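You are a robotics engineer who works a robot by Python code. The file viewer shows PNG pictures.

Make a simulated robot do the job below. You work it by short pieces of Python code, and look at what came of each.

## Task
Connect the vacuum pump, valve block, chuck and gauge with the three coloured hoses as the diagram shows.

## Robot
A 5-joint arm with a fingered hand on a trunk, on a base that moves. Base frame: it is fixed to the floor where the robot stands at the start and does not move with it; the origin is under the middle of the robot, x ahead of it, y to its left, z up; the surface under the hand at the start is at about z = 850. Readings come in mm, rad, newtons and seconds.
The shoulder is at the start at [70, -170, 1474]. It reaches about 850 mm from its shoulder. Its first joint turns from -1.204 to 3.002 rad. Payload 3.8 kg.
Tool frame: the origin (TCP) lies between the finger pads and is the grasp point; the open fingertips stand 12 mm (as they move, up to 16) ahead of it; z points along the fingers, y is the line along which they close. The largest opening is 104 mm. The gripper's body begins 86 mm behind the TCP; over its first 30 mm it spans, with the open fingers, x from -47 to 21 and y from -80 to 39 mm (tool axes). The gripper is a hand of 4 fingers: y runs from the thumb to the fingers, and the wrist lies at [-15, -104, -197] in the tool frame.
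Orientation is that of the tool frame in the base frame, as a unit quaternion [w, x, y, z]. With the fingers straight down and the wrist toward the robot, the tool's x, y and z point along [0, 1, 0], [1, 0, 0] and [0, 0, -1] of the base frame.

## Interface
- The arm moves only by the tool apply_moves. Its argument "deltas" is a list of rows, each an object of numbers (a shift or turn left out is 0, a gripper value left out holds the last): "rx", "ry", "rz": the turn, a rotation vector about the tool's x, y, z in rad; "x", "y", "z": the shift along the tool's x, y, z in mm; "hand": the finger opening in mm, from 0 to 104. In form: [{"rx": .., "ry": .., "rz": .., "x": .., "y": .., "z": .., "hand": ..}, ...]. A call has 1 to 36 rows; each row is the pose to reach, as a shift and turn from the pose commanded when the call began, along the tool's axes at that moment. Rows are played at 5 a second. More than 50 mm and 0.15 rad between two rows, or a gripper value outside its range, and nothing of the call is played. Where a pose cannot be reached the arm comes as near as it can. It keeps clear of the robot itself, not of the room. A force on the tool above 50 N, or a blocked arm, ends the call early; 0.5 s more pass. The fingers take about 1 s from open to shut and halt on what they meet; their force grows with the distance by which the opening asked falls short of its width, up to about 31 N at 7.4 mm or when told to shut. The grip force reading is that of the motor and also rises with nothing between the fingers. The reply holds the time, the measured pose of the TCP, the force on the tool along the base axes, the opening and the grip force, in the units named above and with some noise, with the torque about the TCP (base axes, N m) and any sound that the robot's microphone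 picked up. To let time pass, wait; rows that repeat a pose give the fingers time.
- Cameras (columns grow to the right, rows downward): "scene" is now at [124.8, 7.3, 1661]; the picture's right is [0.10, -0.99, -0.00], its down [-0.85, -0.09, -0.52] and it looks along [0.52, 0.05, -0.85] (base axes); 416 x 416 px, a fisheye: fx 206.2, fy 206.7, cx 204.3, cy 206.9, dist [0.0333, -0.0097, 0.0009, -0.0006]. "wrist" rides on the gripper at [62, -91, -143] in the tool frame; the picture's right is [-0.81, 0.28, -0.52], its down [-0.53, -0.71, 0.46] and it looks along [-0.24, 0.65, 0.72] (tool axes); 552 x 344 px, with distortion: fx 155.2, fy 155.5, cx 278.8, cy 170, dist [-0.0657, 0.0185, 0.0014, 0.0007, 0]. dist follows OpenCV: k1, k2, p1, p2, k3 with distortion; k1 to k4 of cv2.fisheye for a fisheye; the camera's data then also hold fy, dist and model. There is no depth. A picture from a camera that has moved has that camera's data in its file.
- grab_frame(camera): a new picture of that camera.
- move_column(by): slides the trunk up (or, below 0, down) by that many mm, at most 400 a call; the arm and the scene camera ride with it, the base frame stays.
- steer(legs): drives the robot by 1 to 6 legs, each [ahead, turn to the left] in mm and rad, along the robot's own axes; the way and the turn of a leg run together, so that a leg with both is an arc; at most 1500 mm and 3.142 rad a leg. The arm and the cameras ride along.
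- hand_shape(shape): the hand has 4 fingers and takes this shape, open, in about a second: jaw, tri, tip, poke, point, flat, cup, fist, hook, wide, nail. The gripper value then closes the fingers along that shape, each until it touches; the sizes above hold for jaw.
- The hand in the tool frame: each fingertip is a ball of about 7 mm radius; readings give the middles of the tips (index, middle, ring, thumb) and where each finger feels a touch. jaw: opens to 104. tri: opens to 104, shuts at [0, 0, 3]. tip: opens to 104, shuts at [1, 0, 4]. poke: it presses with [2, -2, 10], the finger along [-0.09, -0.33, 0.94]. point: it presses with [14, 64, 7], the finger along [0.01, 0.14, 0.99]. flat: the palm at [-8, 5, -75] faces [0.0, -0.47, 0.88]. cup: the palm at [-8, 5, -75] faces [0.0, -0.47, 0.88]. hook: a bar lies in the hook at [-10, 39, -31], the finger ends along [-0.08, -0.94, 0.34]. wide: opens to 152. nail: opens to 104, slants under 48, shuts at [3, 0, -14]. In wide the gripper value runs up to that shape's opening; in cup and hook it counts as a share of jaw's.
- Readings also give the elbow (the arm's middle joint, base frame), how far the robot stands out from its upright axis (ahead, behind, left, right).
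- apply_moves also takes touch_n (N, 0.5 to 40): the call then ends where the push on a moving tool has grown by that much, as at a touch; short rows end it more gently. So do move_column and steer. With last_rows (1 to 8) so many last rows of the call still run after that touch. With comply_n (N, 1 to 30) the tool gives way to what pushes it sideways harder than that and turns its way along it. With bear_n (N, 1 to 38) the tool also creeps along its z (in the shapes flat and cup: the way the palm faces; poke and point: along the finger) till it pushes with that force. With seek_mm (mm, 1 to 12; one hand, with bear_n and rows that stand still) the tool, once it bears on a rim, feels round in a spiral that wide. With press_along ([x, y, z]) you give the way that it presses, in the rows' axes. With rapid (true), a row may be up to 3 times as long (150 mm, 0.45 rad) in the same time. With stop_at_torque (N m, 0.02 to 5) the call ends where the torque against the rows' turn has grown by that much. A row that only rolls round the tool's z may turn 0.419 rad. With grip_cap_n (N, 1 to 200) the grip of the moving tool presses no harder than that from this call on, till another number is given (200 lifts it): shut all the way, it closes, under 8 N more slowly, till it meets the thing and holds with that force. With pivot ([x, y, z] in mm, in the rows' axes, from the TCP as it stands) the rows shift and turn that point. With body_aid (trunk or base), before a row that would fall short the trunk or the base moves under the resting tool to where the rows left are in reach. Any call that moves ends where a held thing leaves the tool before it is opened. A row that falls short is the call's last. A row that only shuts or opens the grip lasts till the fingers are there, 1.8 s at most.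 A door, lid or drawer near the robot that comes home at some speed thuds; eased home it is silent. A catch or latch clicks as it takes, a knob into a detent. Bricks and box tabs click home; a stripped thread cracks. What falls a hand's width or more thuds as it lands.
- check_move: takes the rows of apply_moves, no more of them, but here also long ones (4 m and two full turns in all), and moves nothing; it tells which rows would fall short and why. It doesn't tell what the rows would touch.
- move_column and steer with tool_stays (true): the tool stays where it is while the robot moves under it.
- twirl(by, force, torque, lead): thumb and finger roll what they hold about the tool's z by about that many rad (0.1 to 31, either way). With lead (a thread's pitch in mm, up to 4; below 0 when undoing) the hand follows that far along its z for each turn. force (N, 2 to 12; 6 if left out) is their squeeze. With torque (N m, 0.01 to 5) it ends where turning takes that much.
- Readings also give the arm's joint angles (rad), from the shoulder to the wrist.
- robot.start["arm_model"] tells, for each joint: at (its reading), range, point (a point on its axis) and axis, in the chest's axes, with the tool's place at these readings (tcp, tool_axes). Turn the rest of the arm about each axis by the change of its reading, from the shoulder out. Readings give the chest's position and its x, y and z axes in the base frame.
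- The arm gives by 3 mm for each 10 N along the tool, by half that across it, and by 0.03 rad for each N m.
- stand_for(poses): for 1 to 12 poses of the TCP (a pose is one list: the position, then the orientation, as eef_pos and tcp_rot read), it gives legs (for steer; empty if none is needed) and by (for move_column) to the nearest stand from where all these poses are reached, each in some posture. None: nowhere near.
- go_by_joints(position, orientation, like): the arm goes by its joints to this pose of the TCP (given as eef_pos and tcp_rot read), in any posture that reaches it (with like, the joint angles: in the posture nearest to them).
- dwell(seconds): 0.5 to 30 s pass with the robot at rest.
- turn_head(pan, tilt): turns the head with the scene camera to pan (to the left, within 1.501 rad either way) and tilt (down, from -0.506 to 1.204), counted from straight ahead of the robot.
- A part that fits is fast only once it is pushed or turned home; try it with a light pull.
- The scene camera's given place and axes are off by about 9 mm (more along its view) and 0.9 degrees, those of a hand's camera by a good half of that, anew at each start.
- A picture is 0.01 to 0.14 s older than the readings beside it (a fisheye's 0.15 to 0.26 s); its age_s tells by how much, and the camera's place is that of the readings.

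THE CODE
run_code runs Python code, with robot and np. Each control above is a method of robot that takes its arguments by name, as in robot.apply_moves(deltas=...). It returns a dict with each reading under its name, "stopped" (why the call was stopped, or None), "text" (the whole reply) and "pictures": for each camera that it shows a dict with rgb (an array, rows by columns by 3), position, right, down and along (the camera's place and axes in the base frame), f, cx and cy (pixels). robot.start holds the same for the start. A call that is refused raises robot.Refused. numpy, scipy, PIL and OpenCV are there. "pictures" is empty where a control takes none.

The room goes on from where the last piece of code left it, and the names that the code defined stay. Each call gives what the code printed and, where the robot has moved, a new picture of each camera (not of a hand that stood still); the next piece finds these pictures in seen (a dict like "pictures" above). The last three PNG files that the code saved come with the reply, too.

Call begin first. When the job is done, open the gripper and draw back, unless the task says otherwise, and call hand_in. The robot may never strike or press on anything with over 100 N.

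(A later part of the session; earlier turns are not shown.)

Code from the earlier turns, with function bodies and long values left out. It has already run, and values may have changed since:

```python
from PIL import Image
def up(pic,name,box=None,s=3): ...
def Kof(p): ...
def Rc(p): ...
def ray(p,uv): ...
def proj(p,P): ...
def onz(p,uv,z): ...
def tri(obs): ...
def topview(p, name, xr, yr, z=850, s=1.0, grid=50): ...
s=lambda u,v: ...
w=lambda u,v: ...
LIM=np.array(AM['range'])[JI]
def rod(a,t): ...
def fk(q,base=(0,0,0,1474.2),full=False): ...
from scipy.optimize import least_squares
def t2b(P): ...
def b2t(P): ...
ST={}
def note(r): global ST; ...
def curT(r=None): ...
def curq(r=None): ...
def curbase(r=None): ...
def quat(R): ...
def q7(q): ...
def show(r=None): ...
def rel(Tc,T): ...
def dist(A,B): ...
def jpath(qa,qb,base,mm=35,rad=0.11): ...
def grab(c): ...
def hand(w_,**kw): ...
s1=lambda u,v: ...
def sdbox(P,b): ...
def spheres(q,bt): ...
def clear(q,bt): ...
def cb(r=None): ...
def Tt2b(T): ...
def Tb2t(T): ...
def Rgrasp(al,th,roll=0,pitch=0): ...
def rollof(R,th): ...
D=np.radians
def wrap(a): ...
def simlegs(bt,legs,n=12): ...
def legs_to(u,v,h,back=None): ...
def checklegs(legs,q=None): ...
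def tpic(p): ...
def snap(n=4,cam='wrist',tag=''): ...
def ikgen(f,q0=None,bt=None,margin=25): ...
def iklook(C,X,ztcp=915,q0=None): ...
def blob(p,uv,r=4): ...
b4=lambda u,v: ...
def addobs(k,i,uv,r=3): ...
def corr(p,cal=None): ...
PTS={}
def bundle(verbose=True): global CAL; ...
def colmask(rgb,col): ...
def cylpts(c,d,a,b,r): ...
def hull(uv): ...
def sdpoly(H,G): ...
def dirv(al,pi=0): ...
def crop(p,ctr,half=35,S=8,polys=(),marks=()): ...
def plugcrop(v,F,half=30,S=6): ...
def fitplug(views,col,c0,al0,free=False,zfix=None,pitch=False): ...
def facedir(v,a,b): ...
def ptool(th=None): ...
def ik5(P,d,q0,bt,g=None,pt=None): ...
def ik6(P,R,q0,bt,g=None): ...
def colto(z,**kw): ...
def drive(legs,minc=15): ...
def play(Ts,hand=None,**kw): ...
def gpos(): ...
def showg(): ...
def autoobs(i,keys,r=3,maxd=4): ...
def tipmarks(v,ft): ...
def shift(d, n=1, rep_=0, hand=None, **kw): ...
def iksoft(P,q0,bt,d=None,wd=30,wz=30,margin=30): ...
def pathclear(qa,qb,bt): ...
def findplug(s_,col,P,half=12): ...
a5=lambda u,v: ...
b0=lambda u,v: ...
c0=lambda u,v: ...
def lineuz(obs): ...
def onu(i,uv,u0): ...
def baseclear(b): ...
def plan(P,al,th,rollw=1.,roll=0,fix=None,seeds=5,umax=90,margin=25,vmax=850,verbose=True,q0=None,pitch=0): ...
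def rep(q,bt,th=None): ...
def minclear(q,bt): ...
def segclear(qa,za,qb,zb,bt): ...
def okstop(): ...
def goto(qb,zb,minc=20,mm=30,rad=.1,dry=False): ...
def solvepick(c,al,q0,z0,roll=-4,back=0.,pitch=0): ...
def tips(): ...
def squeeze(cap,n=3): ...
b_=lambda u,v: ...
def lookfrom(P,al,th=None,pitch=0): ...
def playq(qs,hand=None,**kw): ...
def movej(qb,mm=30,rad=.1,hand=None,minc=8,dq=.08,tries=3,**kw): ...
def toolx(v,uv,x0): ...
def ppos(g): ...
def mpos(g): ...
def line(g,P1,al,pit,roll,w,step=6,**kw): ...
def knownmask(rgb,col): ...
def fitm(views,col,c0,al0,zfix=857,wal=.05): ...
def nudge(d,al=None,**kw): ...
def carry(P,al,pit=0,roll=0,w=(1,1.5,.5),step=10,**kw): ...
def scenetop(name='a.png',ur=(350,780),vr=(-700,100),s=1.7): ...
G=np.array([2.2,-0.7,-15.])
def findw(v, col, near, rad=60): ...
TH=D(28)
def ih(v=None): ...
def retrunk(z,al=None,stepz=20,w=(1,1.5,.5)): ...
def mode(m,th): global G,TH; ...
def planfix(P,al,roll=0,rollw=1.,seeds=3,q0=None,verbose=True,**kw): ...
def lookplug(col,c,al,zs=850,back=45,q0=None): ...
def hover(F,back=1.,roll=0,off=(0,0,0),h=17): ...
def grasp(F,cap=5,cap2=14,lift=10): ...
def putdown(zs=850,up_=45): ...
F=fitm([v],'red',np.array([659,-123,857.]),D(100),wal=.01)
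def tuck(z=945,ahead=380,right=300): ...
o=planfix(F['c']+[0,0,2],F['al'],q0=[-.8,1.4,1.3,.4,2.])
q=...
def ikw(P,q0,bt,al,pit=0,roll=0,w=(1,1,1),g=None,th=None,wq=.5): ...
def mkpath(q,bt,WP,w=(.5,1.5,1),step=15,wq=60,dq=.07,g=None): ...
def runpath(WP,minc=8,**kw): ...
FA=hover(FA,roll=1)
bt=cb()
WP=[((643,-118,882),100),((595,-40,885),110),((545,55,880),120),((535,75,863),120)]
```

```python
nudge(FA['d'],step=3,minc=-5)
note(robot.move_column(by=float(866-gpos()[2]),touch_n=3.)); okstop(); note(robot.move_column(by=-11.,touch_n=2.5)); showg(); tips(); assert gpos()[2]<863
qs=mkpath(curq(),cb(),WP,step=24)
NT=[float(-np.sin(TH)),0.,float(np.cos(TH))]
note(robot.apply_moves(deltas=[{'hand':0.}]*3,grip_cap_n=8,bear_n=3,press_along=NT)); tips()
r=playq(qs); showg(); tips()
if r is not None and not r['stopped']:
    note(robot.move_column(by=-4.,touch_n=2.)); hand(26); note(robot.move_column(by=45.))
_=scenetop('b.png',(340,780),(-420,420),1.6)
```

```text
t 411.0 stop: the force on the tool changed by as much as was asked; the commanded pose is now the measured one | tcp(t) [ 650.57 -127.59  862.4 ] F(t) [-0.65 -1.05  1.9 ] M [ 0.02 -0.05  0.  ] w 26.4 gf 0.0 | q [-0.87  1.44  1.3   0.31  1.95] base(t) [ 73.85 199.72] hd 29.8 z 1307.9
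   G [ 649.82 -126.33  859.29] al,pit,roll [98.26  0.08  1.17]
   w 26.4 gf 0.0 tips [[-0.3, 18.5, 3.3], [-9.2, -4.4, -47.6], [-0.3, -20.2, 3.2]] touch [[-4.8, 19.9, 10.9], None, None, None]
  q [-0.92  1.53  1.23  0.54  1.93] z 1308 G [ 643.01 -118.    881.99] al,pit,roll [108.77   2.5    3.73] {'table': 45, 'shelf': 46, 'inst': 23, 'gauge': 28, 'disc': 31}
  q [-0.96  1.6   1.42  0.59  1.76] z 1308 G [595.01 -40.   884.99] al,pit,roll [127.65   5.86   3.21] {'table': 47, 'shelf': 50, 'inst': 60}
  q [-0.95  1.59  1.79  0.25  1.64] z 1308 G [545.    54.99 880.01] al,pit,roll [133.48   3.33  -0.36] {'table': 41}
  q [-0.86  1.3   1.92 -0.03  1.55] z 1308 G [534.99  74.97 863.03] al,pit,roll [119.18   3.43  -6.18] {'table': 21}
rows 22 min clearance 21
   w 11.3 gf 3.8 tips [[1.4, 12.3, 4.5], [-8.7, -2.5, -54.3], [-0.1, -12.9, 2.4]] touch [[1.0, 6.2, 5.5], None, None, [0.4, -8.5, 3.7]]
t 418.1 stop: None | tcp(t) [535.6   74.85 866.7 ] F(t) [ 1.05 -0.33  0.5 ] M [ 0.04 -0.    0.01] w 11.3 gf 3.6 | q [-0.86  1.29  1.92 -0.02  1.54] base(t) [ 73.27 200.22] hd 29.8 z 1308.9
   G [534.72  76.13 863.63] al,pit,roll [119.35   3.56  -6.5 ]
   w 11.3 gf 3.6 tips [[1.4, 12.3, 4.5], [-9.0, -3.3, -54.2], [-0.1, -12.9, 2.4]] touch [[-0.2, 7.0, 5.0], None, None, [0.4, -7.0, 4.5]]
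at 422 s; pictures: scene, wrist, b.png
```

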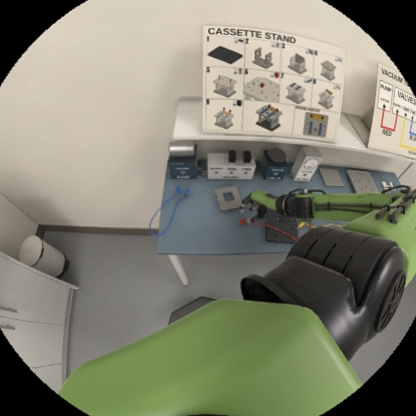

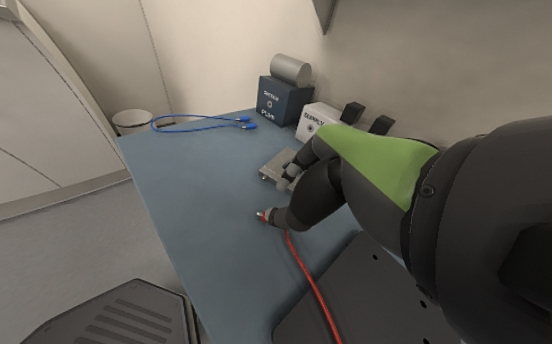

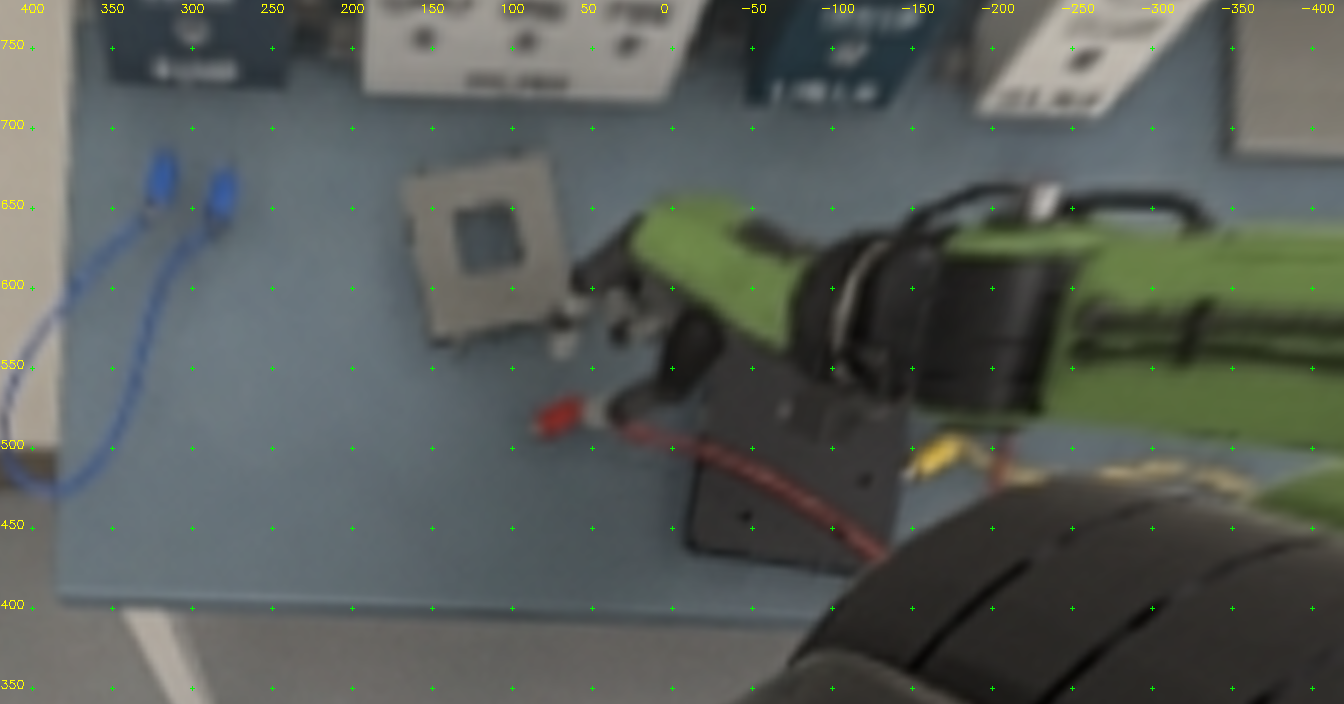

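```python
mode('nail',28); hand(24)
print('supply'); o1=plan(PTS['sup']-[16,0,0],0,TH,rollw=.3,seeds=3,vmax=680); b1=o1[0][2]
for P,al in [((640,230,859),110),((640,230,859),70),((520,260,859),120)]:
    print(P,al); plan(P,D(al),TH,fix={0:b1[0],1:b1[1]},seeds=3,q0=[-.8,1.4,1.3,.4,2.])
print('B now'); o=planfix((663,-224,859),D(15),q0=[-.3,1,1.3,-.7,2.])
```

```text
supply
  c1.7 q [ 0.05  0.69  1.23 -0.96  1.94] base 196 680 6 z1390 al,pit,roll [0.02 0.03 2.13] {'table': 39, 'shelf': 46, 'inst': 6, 'lever': 25, 'pump': 26, 'motor': 23, 'brk': 36}
  c2.0 q [ 0.33  0.66  1.23 -1.17  1.76] base 113 660 7 z1303 al,pit,roll [0.02 0.03 2.11] {'table': 39, 'shelf': 46, 'inst': 6, 'lever': 25, 'pump': 26, 'motor': 23, 'brk': 36}
(640, 230, 859) 110
  c0.4 q [-0.85  1.76  1.27  0.85  1.87] base 196 680 5 z1176 al,pit,roll [110.  -0.  -0.] {'table': 5, 'inst': 26, 'pump': 39, 'motor': 53}
(640, 230, 859) 70
  c0.0 q [-0.78  1.27  1.42  0.15  1.99] base 196 680 12 z1313 al,pit,roll [70. -0. -0.] {'table': 5, 'inst': 47, 'pump': 57}
(520, 260, 859) 120
  c0.5 q [-0.95  1.85  1.55  0.77  1.63] base 196 680 -5 z1207 al,pit,roll [120.  -0.  -0.] {'table': 5}
B now
  c0.9 q [-0.33  0.85  1.15 -0.71  2.33] base 75 200 30 z1400 al,pit,roll [15.    0.03 -0.44] {'table': 5, 'gauge': 57}
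at 425 s; pictures: scene, wrist
```

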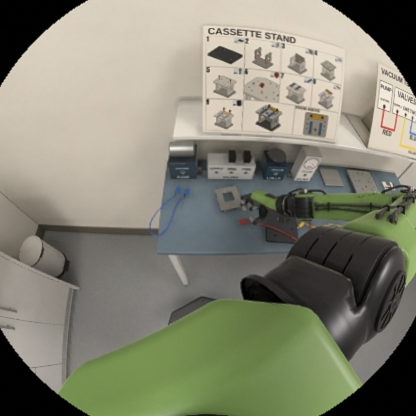

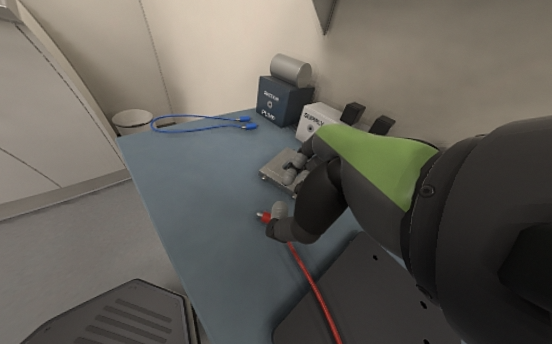

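```python
note(robot.move_column(by=40.)); okstop()
qv=ikw((540,-200,940),o[0][1],cb(),30,0,0,w=(.5,1,.5)); rep(qv,cb()); assert movej(qv,minc=15); okstop()
FB=lookplug('red',np.array([660,-224,857.]),D(15),q0=o[0][1]); FB=hover(FB)
_=scenetop('b.png',(340,780),(-520,220),1.6)
```

```text
q [-0.86  1.13  1.88 -1.4   2.65] z 1393 G [ 540. -200.  940.] al,pit,roll [ 11.65 -11.95 -14.66] {}
  c0.8 q [-0.34  0.86  1.16 -0.71  2.34] base 74 200 30 z1400 al,pit,roll [15.    0.03 -0.37] {'table': 5}
goto: clearance 47, 2 steps
found [(array([ 675., -227.,  857.]), 43, 410.75)]
{'c': array([ 674.35, -226.83,  857.  ]), 'al': 0.723968593886434, 'L': 25.0, 'r': 7.0, 'pitch': 0.0, 'rms': 0.093} 41.48034492971336
  q [-0.77  1.26  1.31 -0.31  2.56] z 1315 G [ 673.6  -227.49  859.  ] al,pit,roll [41.48 -0.   -0.  ] {'table': 5, 'gauge': 29}
goto: clearance 16, 2 steps
hover fit [ 673.3  -226.79  857.  ] 41.8 0.122 d [-0.04  1.55  0.  ]
at 440 s; pictures: scene, wrist, a.png, b.png
```

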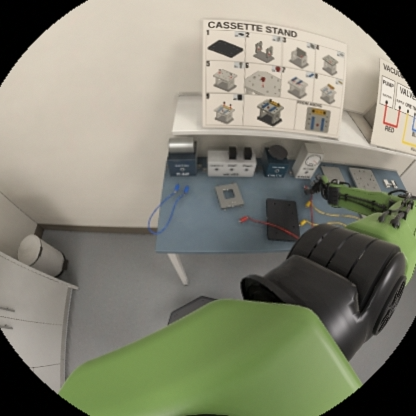

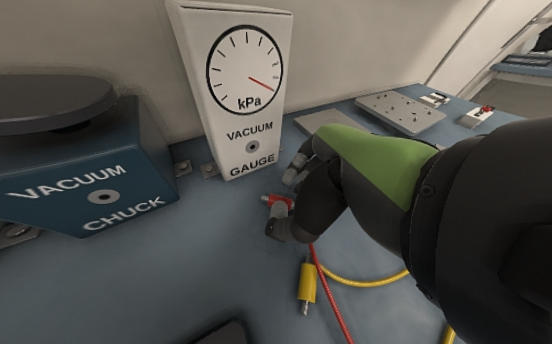

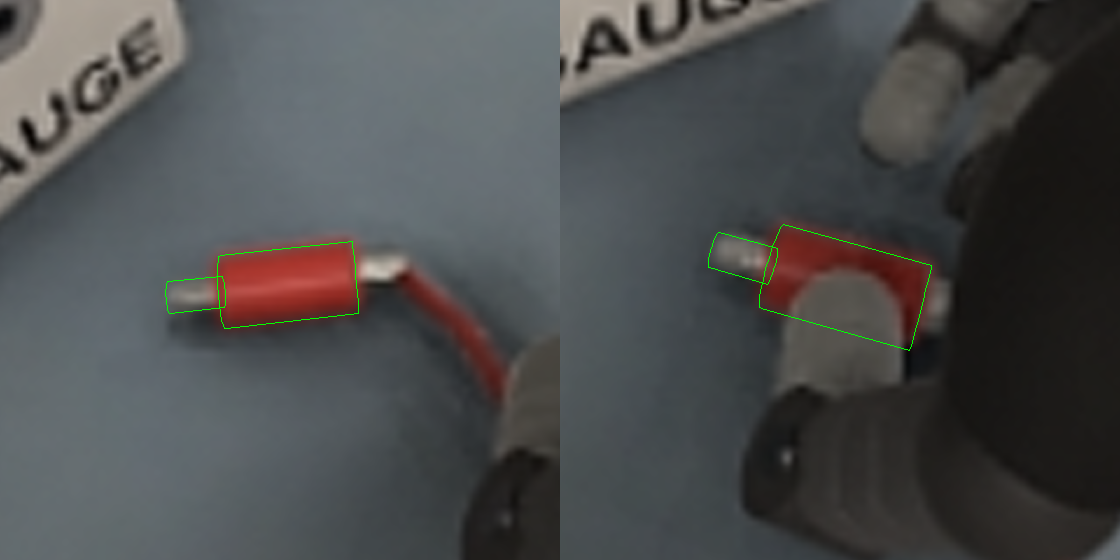

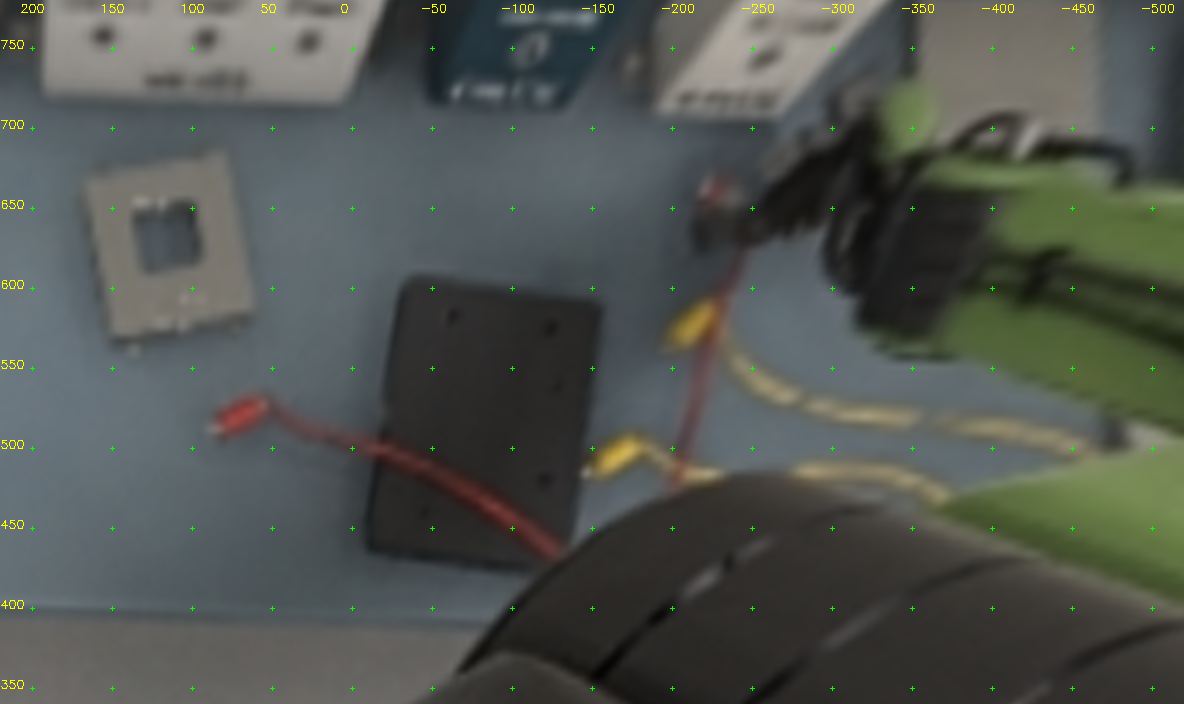

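```python
grasp(FB,lift=12)
note(robot.move_column(by=40.)); okstop()
A=[]
runpath([((640,-130,920),55),((635,-20,920),65)],step=14,w=(.4,1.5,.7),minc=12); showg(); tips(); A.append(ih())
B=[scenetop(None,(340,780),(-420,320),1.5)]
runpath([((635,110,915),70),((635,230,895),75)],step=14,w=(.4,1.5,.7),minc=12); showg(); tips(); A.append(ih())
B.append(scenetop(None,(340,780),(-420,320),1.5))
Image.fromarray(np.hstack(A)).save('a.png'); Image.fromarray(np.vstack(B)).save('c.png')
```

```text
t 442.7 stop: the force on the tool changed by as much as was asked; the commanded pose is now the measured one | tcp(t) [ 678.1 -225.7  844.1] F(t) [0.47 0.17 1.7 ] M [ 0.05  0.02 -0.04] w 24.3 gf 0.2 | q [-0.76  1.25  1.31 -0.3   2.56] base(t) [ 73.97 199.79] hd 29.8 z 1317.1
   G [ 673.78 -228.64  858.35] al,pit,roll [41.4   0.32  0.21]
   w 24.3 gf 0.2 tips [[3.3, 19.9, -13.8], [-9.7, -3.9, -47.7], [2.0, -20.6, -15.3]] touch [None, None, None, [-1.6, -22.0, -6.9]]
   w 10.1 gf 4.7 tips [[5.0, 10.6, -13.9], [-7.7, -2.4, -55.9], [2.4, -13.3, -17.0]] touch [[2.6, 8.1, -11.5], None, None, [1.9, -9.3, -14.1]]
   w 8.5 gf 6.5 tips [[3.8, 10.0, -14.3], [-7.6, -2.0, -57.7], [3.2, -13.4, -14.8]] touch [[3.9, 4.8, -13.2], None, None, [2.3, -7.9, -13.6]]
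t 446.3 stop: None | tcp(t) [ 678.   -225.35  854.7 ] F(t) [ 1.75 -0.45  0.5 ] M [0.02 0.02 0.01] w 8.5 gf 6.5 | q [-0.77  1.26  1.31 -0.31  2.57] base(t) [ 74.18 200.45] hd 29.8 z 1326.9
   G [ 673.74 -228.28  868.97] al,pit,roll [41.28  0.12  0.36]
  q [-0.99  1.49  1.42  0.05  2.62] z 1368 G [ 640.01 -130.    919.98] al,pit,roll [66.09 -0.06 15.11] {'table': 56, 'shelf': 59, 'inst': 50, 'gauge': 47, 'disc': 58}
  q [-0.7   1.16  1.73 -0.34  2.14] z 1368 G [634.99 -20.01 920.01] al,pit,roll [70.51  4.23  1.32] {'inst': 54, 'disc': 57}
rows 22 min clearance 32
t 452.2 stop: None | tcp(t) [637.87 -15.18 905.9 ] F(t) [-0.64  0.31 -1.1 ] M [-0.04  0.   -0.03] w 7.2 gf 6.9 | q [-0.7   1.16  1.73 -0.34  2.14] base(t) [ 74.44 199.95] hd 29.8 z 1368.4
   G [635.43 -20.86 919.76] al,pit,roll [70.47  4.34  1.21]
   w 7.2 gf 6.9 tips [[2.5, 10.3, -13.6], [-8.4, -2.1, -59.1], [3.2, -13.4, -14.8]] touch [[3.5, 5.6, -13.4], None, None, [2.9, -7.9, -14.3]]
  q [-0.36  0.65  1.87 -0.66  1.5 ] z 1368 G [635.   109.99 915.  ] al,pit,roll [72.93  3.88 -7.24] {'table': 57, 'inst': 58}
  q [-0.11  0.27  1.79 -0.87  1.1 ] z 1368 G [635. 230. 895.] al,pit,roll [74.74  2.19 -2.04] {'table': 41, 'inst': 52}
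rows 22 min clearance 41
t 457.5 stop: None | tcp(t) [636.28 236.79 880.3 ] F(t) [ 0.7  -0.43 -0.3 ] M [-0.01  0.    0.  ] w 7.1 gf 6.3 | q [-0.11  0.26  1.79 -0.87  1.09] base(t) [ 74.47 200.36] hd 29.8 z 1368.4
   G [633.68 231.71 894.36] al,pit,roll [75.03  1.97 -2.03]
   w 7.1 gf 6.3 tips [[2.5, 10.3, -13.6], [-8.4, -2.1, -59.1], [3.2, -13.4, -14.8]] touch [[2.9, 4.5, -13.2], None, None, [2.9, -7.9, -13.7]]
at 458 s; pictures: scene, wrist, b.png, a.png, c.png
```

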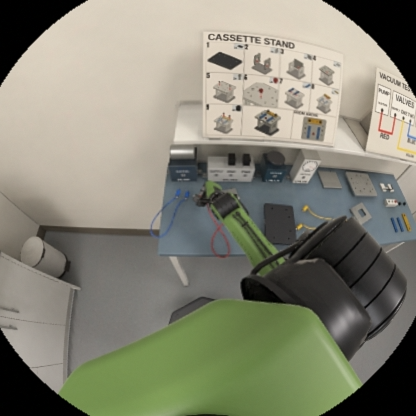

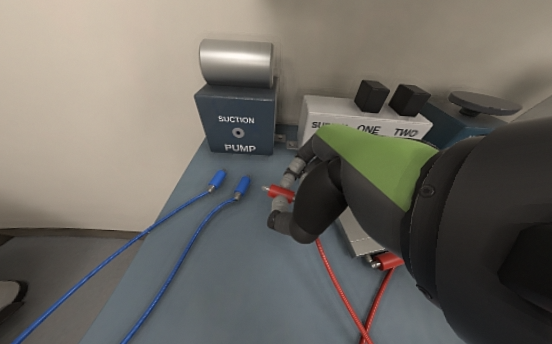

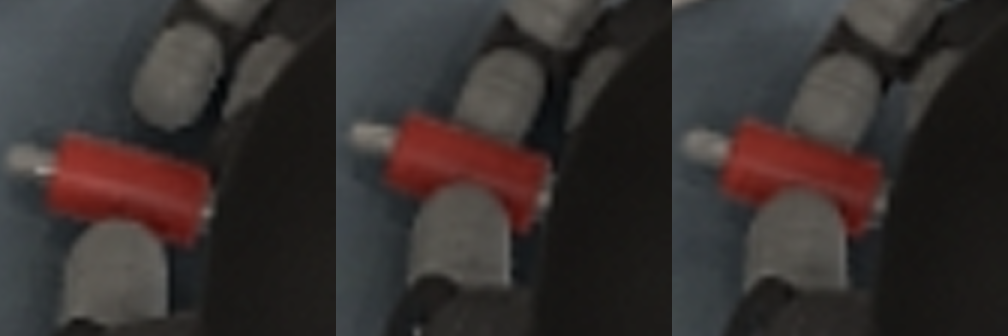

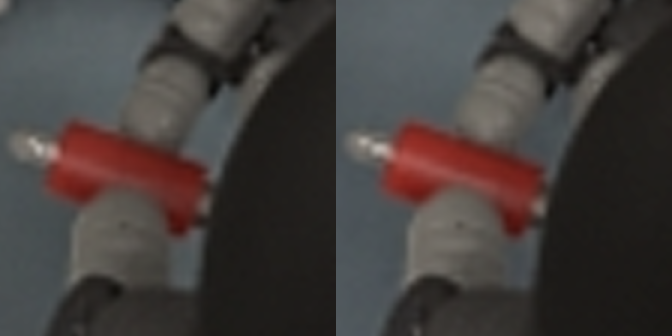

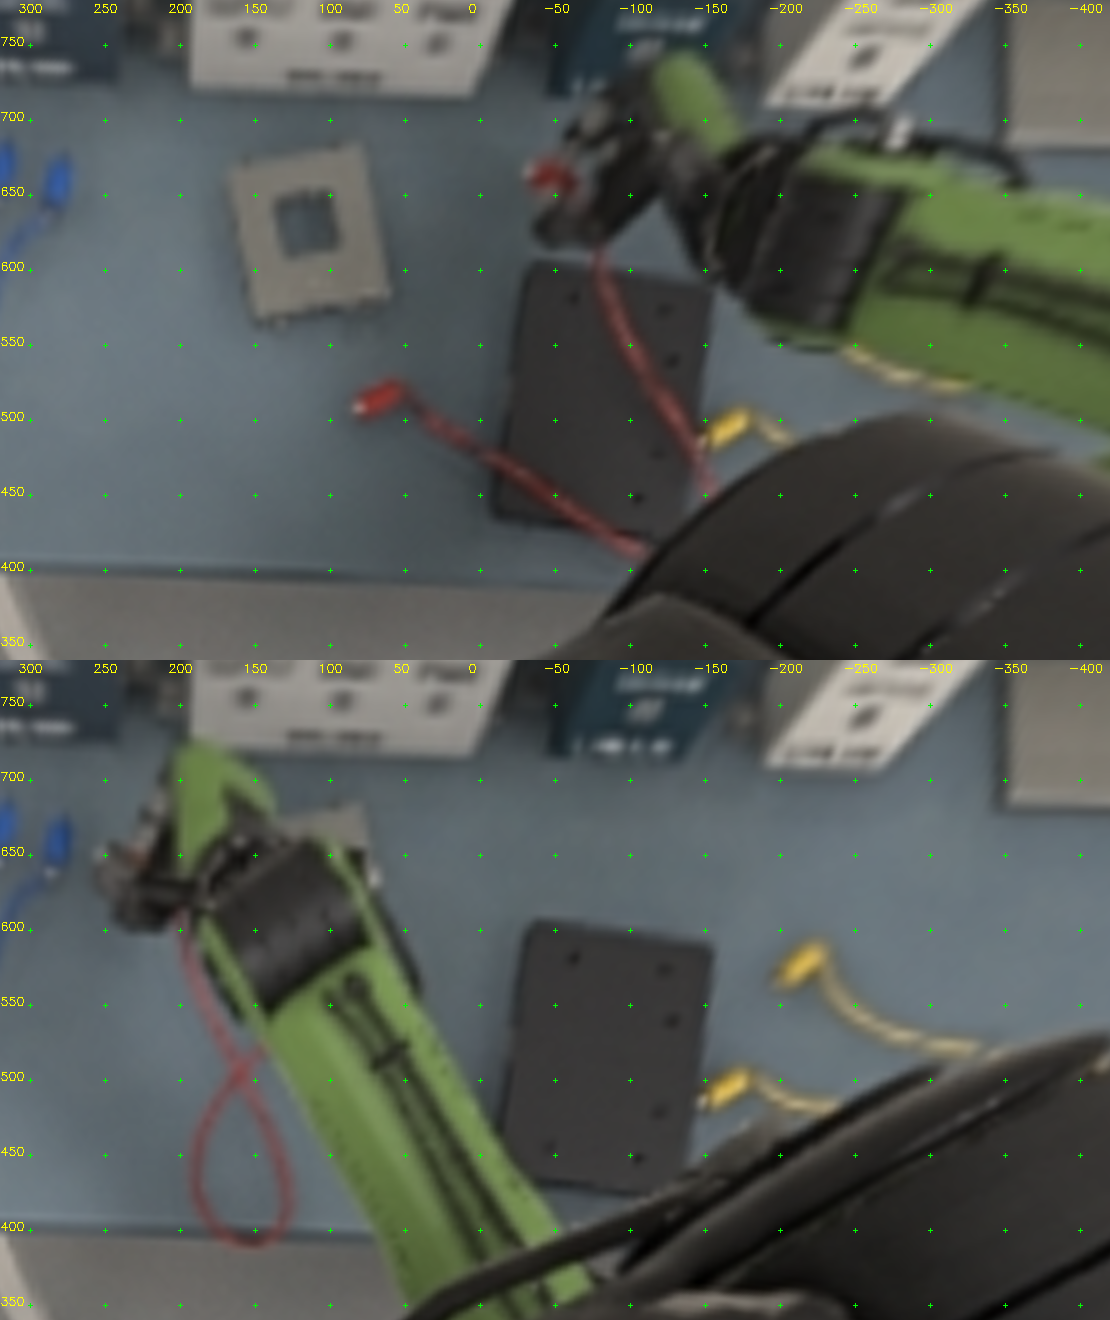

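```python
runpath([((650,120,905),60),((672,12,892),35)],step=14,w=(.5,1.5,.7),minc=12); showg(); tips()
_=scenetop('b.png',(340,780),(-320,420),1.6)
```

```text
q [-0.23  0.54  1.84 -0.92  1.43] z 1368 G [650. 120. 905.] al,pit,roll [64.6  -1.22 -2.61] {'table': 51, 'inst': 41, 'lever': 58}
  q [-0.28  0.72  1.72 -0.98  1.84] z 1368 G [672.  12. 892.] al,pit,roll [44.63 -1.52  0.15] {'table': 39, 'inst': 28, 'disc': 38}
rows 17 min clearance 28
t 461.6 stop: None | tcp(t) [675.51  14.53 876.4 ] F(t) [-0.52  0.69  0.5 ] M [0.01 0.01 0.  ] w 7.1 gf 6.3 | q [-0.28  0.72  1.72 -0.98  1.85] base(t) [ 74.57 199.7 ] hd 29.8 z 1368.4
   G [671.69  11.61 890.79] al,pit,roll [44.49 -1.3   0.41]
   w 7.1 gf 6.3 tips [[2.5, 10.3, -13.6], [-8.4, -2.1, -59.1], [3.2, -13.4, -14.8]] touch [[2.2, 5.2, -12.9], None, None, [3.1, -8.5, -14.0]]
at 462 s; pictures: scene, wrist, b.png
```

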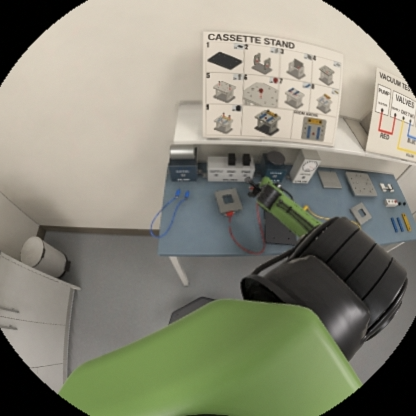

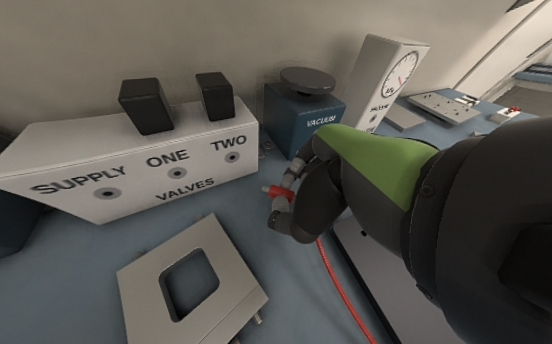

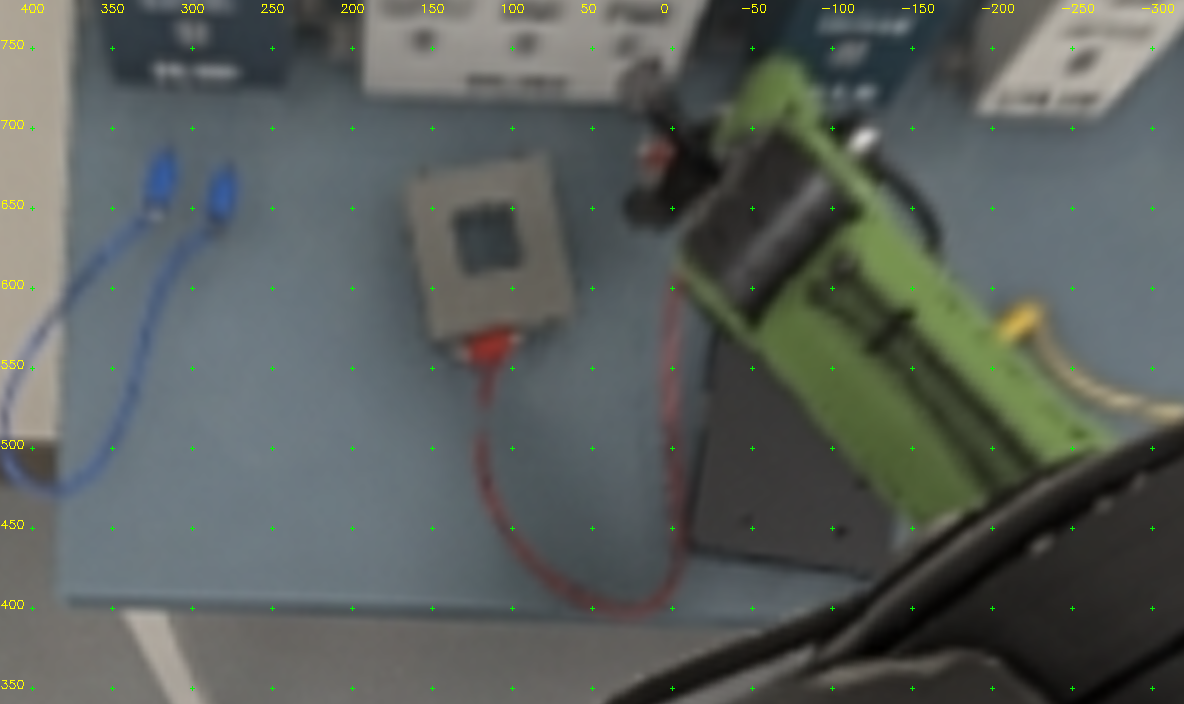

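```python
putdown()
runpath([((560,30,925),70)],step=20,w=(.5,1.5,.7),minc=12)
mode('tip',4); hand(26); GTH=np.array([0,-21.5,3.])
note(robot.dwell(seconds=.5)); showg(); v=snap(); _=topview(corr(v),'a.png',(400,720),(-60,340),857,3,50)
for z in [1340,1380]:
  bt=cb(); bt[3]=z; q=curq()
  for P,al in [((540,85,860),100),((510,150,860),110),((500,230,860),110)]:
    q=ikw(P,q,bt,al,0,-8,w=(.3,.7,1.),g=GTH,wq=10); rep(q,bt)
```

```text
t 464.9 stop: the force on the tool changed by as much as was asked; the commanded pose is now the measured one | tcp(t) [675.17  16.1  844.9 ] F(t) [1.26 0.02 1.1 ] M [-0.01  0.   -0.03] w 7.5 gf 6.4 | q [-0.28  0.72  1.72 -0.98  1.85] base(t) [ 73.26 200.53] hd 29.8 z 1336.7
   G [671.34  13.21 859.3 ] al,pit,roll [44.56 -1.38  0.29]
   w 7.5 gf 6.4 tips [[2.9, 10.5, -14.4], [-8.4, -2.1, -59.1], [3.2, -13.4, -14.8]] touch [[2.4, 4.9, -12.3], None, None, [2.5, -8.3, -14.2]]
  q [-0.67  0.91  2.06 -0.92  1.96] z 1383 G [560.    30.01 925.  ] al,pit,roll [59.44 -3.69  3.39] {}
rows 6 min clearance 47
t 472.6 stop: None | tcp(t) [563.13  32.97 911.6 ] F(t) [ 0.55 -0.91 -0.3 ] M [ 0.02 -0.01 -0.02] w 26.4 gf 0.0 | q [-0.66  0.91  2.06 -0.92  1.96] base(t) [ 73.24 200.12] hd 29.8 z 1383.1
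   G [563.36  34.67 908.61] al,pit,roll [58.11 20.18  3.45]
  q [-0.55  0.73  2.07 -0.83  1.12] z 1340 G [560.79  86.44 862.61] al,pit,roll [93.88  4.24 -8.15] {'table': 22}
  q [-0.47  0.45  2.15 -0.9   0.7 ] z 1340 G [530.27 154.65 862.92] al,pit,roll [102.55   1.8   -9.04] {'table': 22}
  q [-0.34  0.14  2.12 -0.99  0.34] z 1340 G [519.75 236.64 862.66] al,pit,roll [108.27   2.31  -8.31] {'table': 22}
  q [-0.5   0.62  1.94 -0.74  1.01] z 1380 G [560.84  86.33 862.26] al,pit,roll [93.5   4.25 -7.19] {'table': 22}
  q [-0.46  0.38  2.01 -0.78  0.62] z 1380 G [530.2  155.07 862.74] al,pit,roll [103.66   1.47  -8.54] {'table': 22}
  q [-0.34  0.12  1.99 -0.86  0.31] z 1380 G [519.65 236.95 862.62] al,pit,roll [109.1    2.02  -8.2 ] {'table': 22}
at 473 s; pictures: scene, wrist, a.png
```

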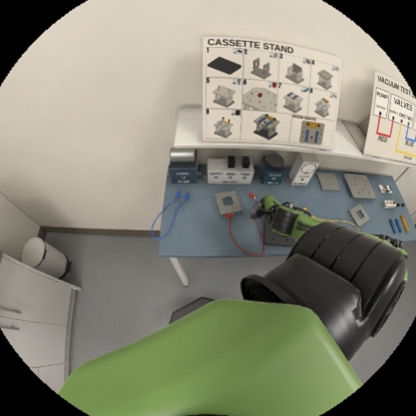

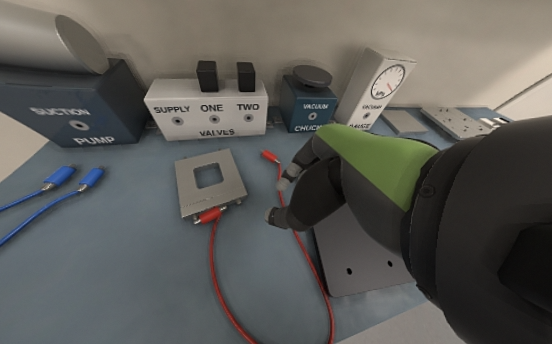

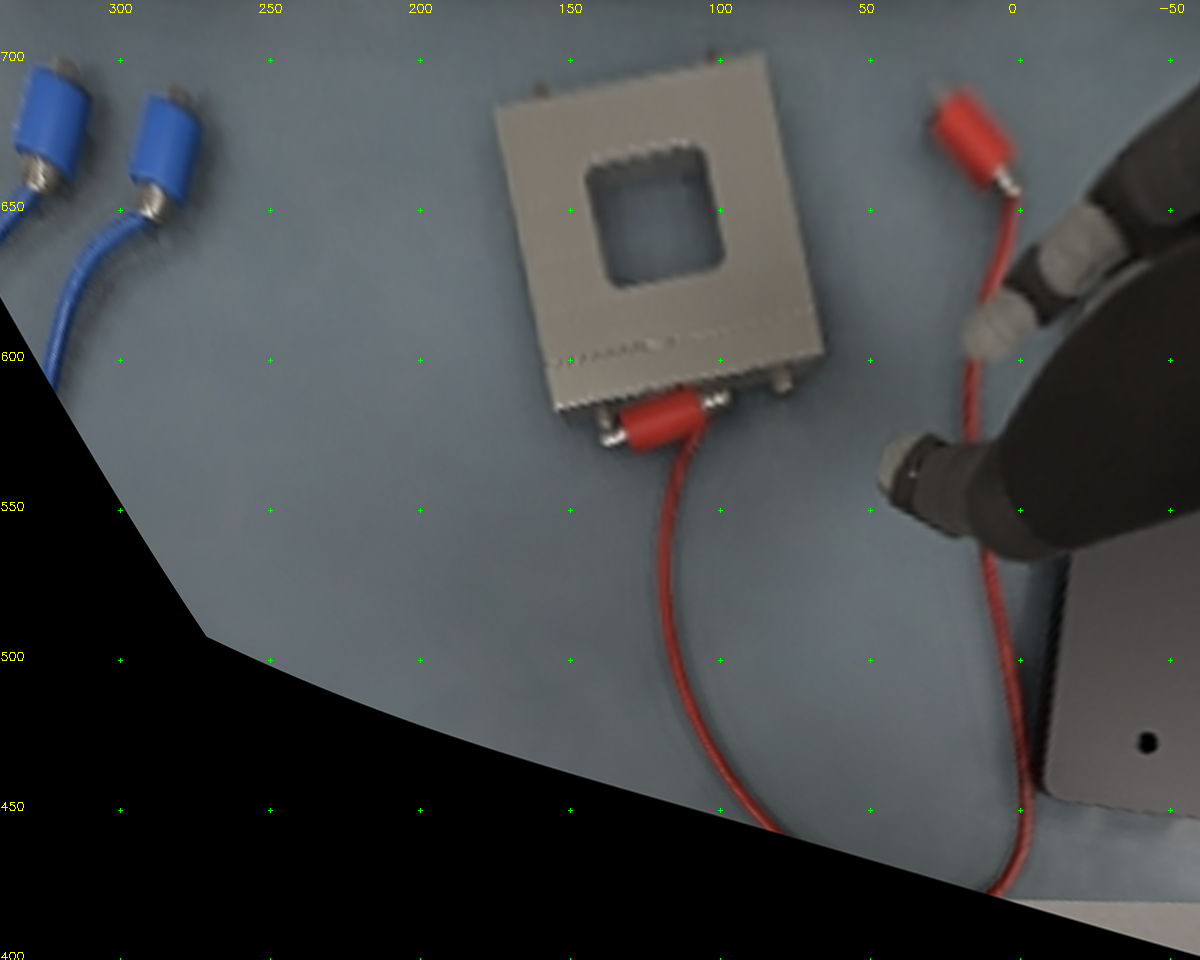

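```python
print(cb(),curq(),gpos())
```

```text
[  73.24  200.12    0.52 1383.1 ] [-0.66  0.91  2.06 -0.92  1.96] [563.36  34.67 908.61]
at 473 s; pictures: none, as the robot has not moved
```

```python
im=scenetop('a.png',(380,800),(-350,420),1.4)
v=snap(n=3); up(v,'b.png',s=2)
topview(corr(v),'c.png',(440,760),(-60,300),853,2.5,50)
```

```text
at 473 s; pictures: a.png, b.png, c.png
```

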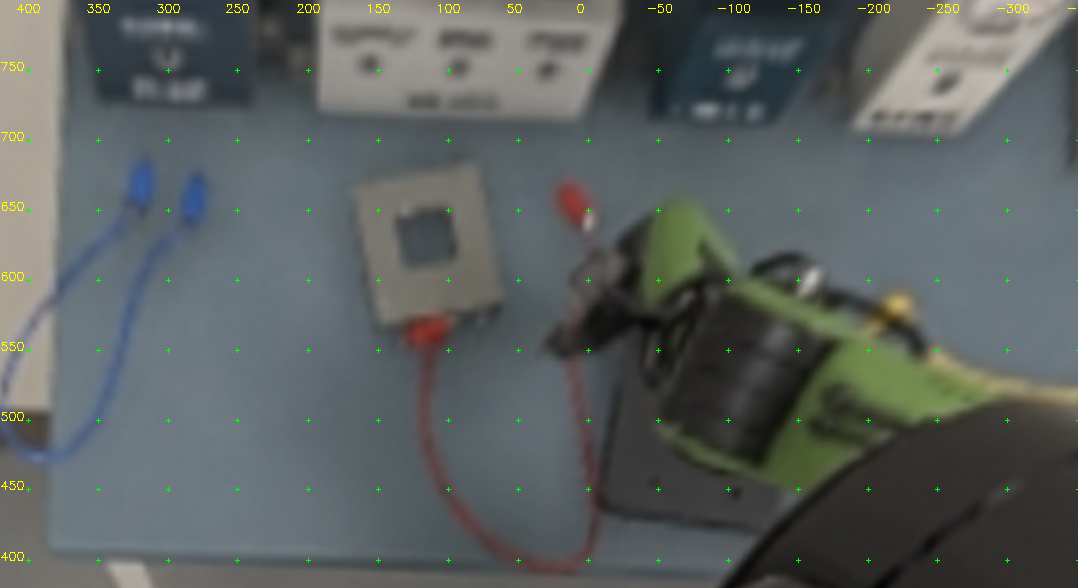

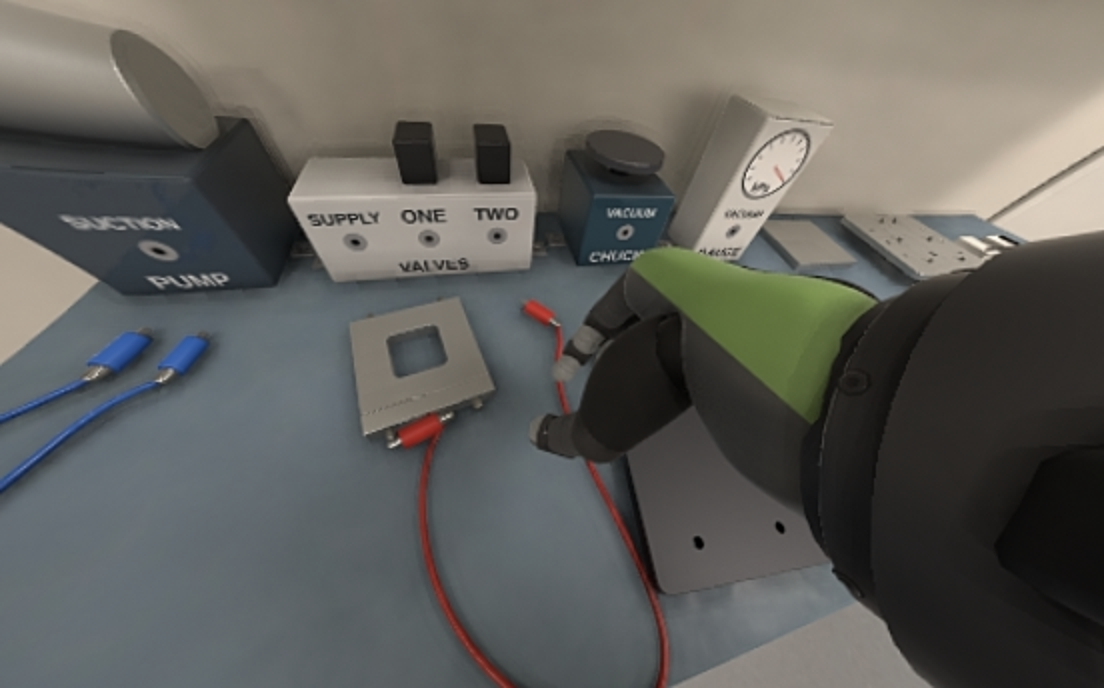

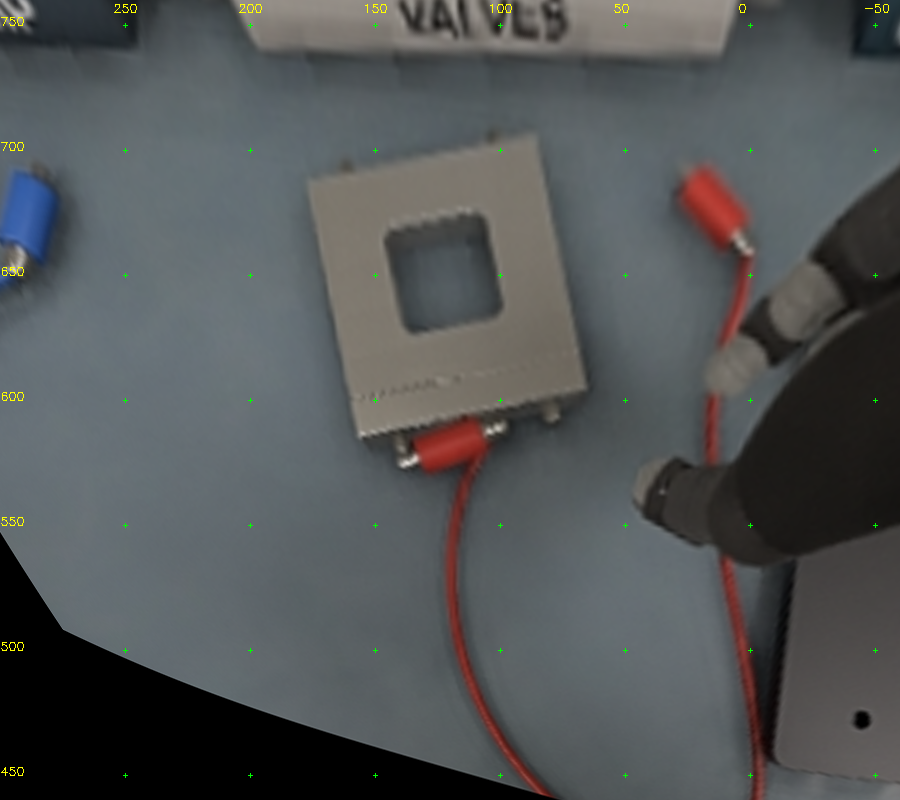

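```python
print(mpos(GTH),ppos(GTH)); showg()
bt=cb(); q=curq()
for P,al in [([545,85,885],100),([545,85,861],100),([520,150,861],105),([505,215,861],110)]:
    q=ikw(P,q,bt,al,0,-8,w=(.3,.7,1.),g=GTH); rep(q,bt)
assert line(GTH,[545,85,885],100,0,-8,(.3,.7,1.),step=10); okstop()
assert line(GTH,[545,85,862],100,0,-8,(.3,.7,1.),step=5,touch_n=4.); print(ppos(GTH)); showg()
v=snap(n=2); topview(corr(v),'c.png',(440,760),(-60,300),853,2.5,50);
```

```text
[544.38  45.93 909.43] [545.17  45.07 910.08]
t 472.6 stop: None | tcp(t) [563.13  32.97 911.6 ] F(t) [ 0.55 -0.91 -0.3 ] M [ 0.02 -0.01 -0.02] w 26.4 gf 0.0 | q [-0.66  0.91  2.06 -0.92  1.96] base(t) [ 73.24 200.12] hd 29.8 z 1383.1
   G [563.36  34.67 908.61] al,pit,roll [58.11 20.18  3.45]
  q [-0.5   0.65  2.01 -0.82  0.93] z 1383 G [565.61  87.99 887.7 ] al,pit,roll [97.59 -0.34 -8.45] {'table': 47}
  q [-0.48  0.6   1.93 -0.74  0.87] z 1383 G [565.58  88.26 863.64] al,pit,roll [98.33 -0.26 -8.27] {'table': 23}
  q [-0.42  0.38  1.98 -0.81  0.59] z 1383 G [540.18 155.23 863.58] al,pit,roll [103.89  -0.2   -8.1 ] {'table': 23}
  q [-0.35  0.16  1.98 -0.86  0.31] z 1383 G [524.55 222.23 863.55] al,pit,roll [109.67  -0.06  -8.01] {'table': 23}
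Traceback (most recent call last):
  File "code95", line 5, in <module>
    assert line(GTH,[545,85,885],100,0,-8,(.3,.7,1.),step=10); okstop()
           ~~~~^^^^^^^^^^^^^^^^^^^^^^^^^^^^^^^^^^^^^^^^^^^^^^
  File "code51", line 17, in line
    return playq(qs,**kw)
  File "code46", line 8, in playq
    r=note(robot.apply_moves(deltas=rows,**kw))
           ~~~~~~~~~~~~~~~~~^^^^^^^^^^^^^^^^^^
Refused: row 3 steps farther than a row can; nothing moved
at 473 s; pictures: scene, wrist
```

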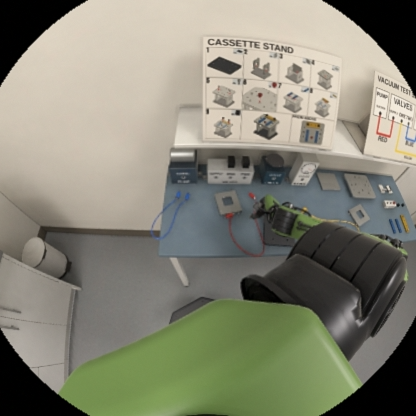

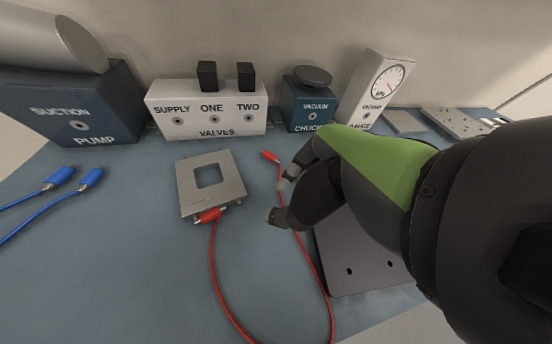

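```python
def line(g,P1,al,pit,roll,w,step=6,dq=.07,wq=.5,**kw):
    bt=cb(); q=curq(); P0=mpos(g); P1=np.array(P1,float); n=max(1,int(np.ceil(np.linalg.norm(P1-P0)/step))); qs=[]
    a0=rollof(fk(q,bt)[:3,:3],TH); tg=np.array([al,pit,roll],float)
    for k in range(1,n+1):
        a=a0+((tg-a0+180)%360-180)*k/n; q2=ikw(P0+(P1-P0)*k/n,q,bt,*a,w=w,g=g,wq=wq)
        m=max(1,int(np.ceil(np.abs(q2-q).max()/dq))); qs+=[q+(q2-q)*j/m for j in range(1,m+1)]; q=q2
    m=min(minclear(q,bt) for q in qs); assert m>kw.pop('minc',3),m
    return playq(qs,**kw)
bt=cb(); q=ikw([527,80,888],curq(),bt,100,0,-8,w=(.3,.7,1.),g=GTH); rep(q,bt)
assert movej(q); okstop()
assert line(GTH,[527,80,862],100,0,-8,(.3,.7,1.),step=5,touch_n=4.); print(ppos(GTH)); showg()
v=snap(n=2); topview(corr(v),'c.png',(440,760),(-60,300),853,2.5,50);
```

```text
q [-0.57  0.7   2.05 -0.78  0.96] z 1383 G [547.5   83.8  890.55] al,pit,roll [99.88 -0.   -8.02] {'table': 50}
[527.28  79.94 864.6 ]
t 477.1 stop: None | tcp(t) [547.88  83.44 870.5 ] F(t) [-0.19  0.06  0.1 ] M [-0.02 -0.03  0.01] w 26.4 gf 0.1 | q [-0.55  0.63  1.97 -0.71  0.89] base(t) [ 73.27 200.22] hd 29.8 z 1383.1
   G [547.76  83.89 867.09] al,pit,roll [100.32   0.33  -7.85]
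at 477 s; pictures: scene, wrist, c.png
```

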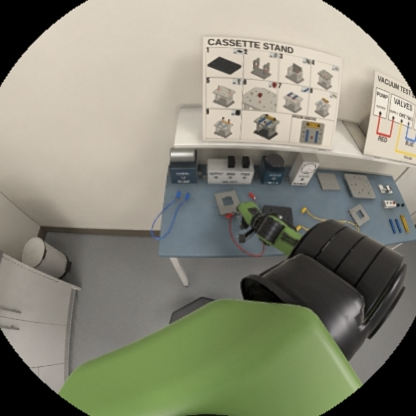

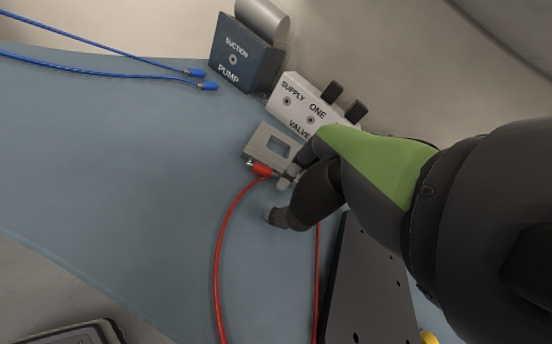

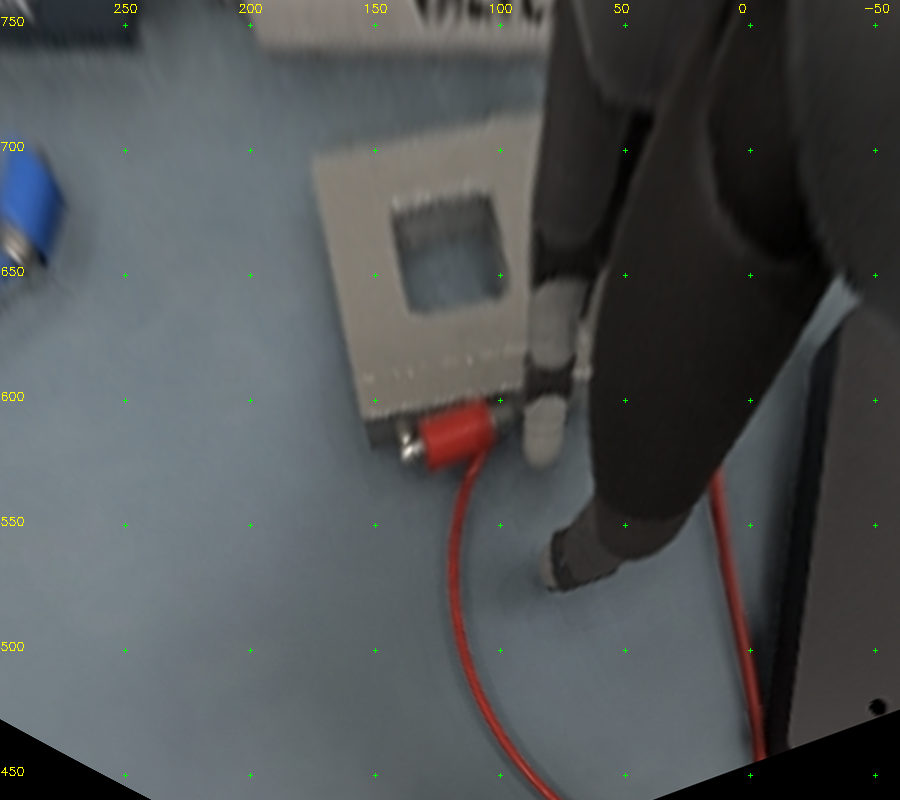

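```python
note(robot.move_column(by=-3.5,touch_n=2.)); print(ppos(GTH),mpos(GTH),ST['stopped'])
z=mpos(GTH)[2]+(1 if ST['stopped'] else 0)
r=line(GTH,[518,125,z],103,0,-8,(.3,.7,1.),step=5); okstop(); print(ppos(GTH),b2t(ST['ft_force']))
r=line(GTH,[500,175,z],106,0,-8,(.3,.7,1.),step=5); okstop(); print(ppos(GTH),b2t(ST['ft_force']))
v=snap(n=2); topview(corr(v),'c.png',(440,760),(-60,300),853,2.5,50);
```

```text
[526.37  79.71 860.8 ] [527.17  79.29 859.79] None
[517.48 125.53 859.61] [0.44 0.07 0.9 ]
[500.06 173.22 859.91] [-0.    0.32 -0.6 ]
at 483 s; pictures: scene, wrist, c.png
```

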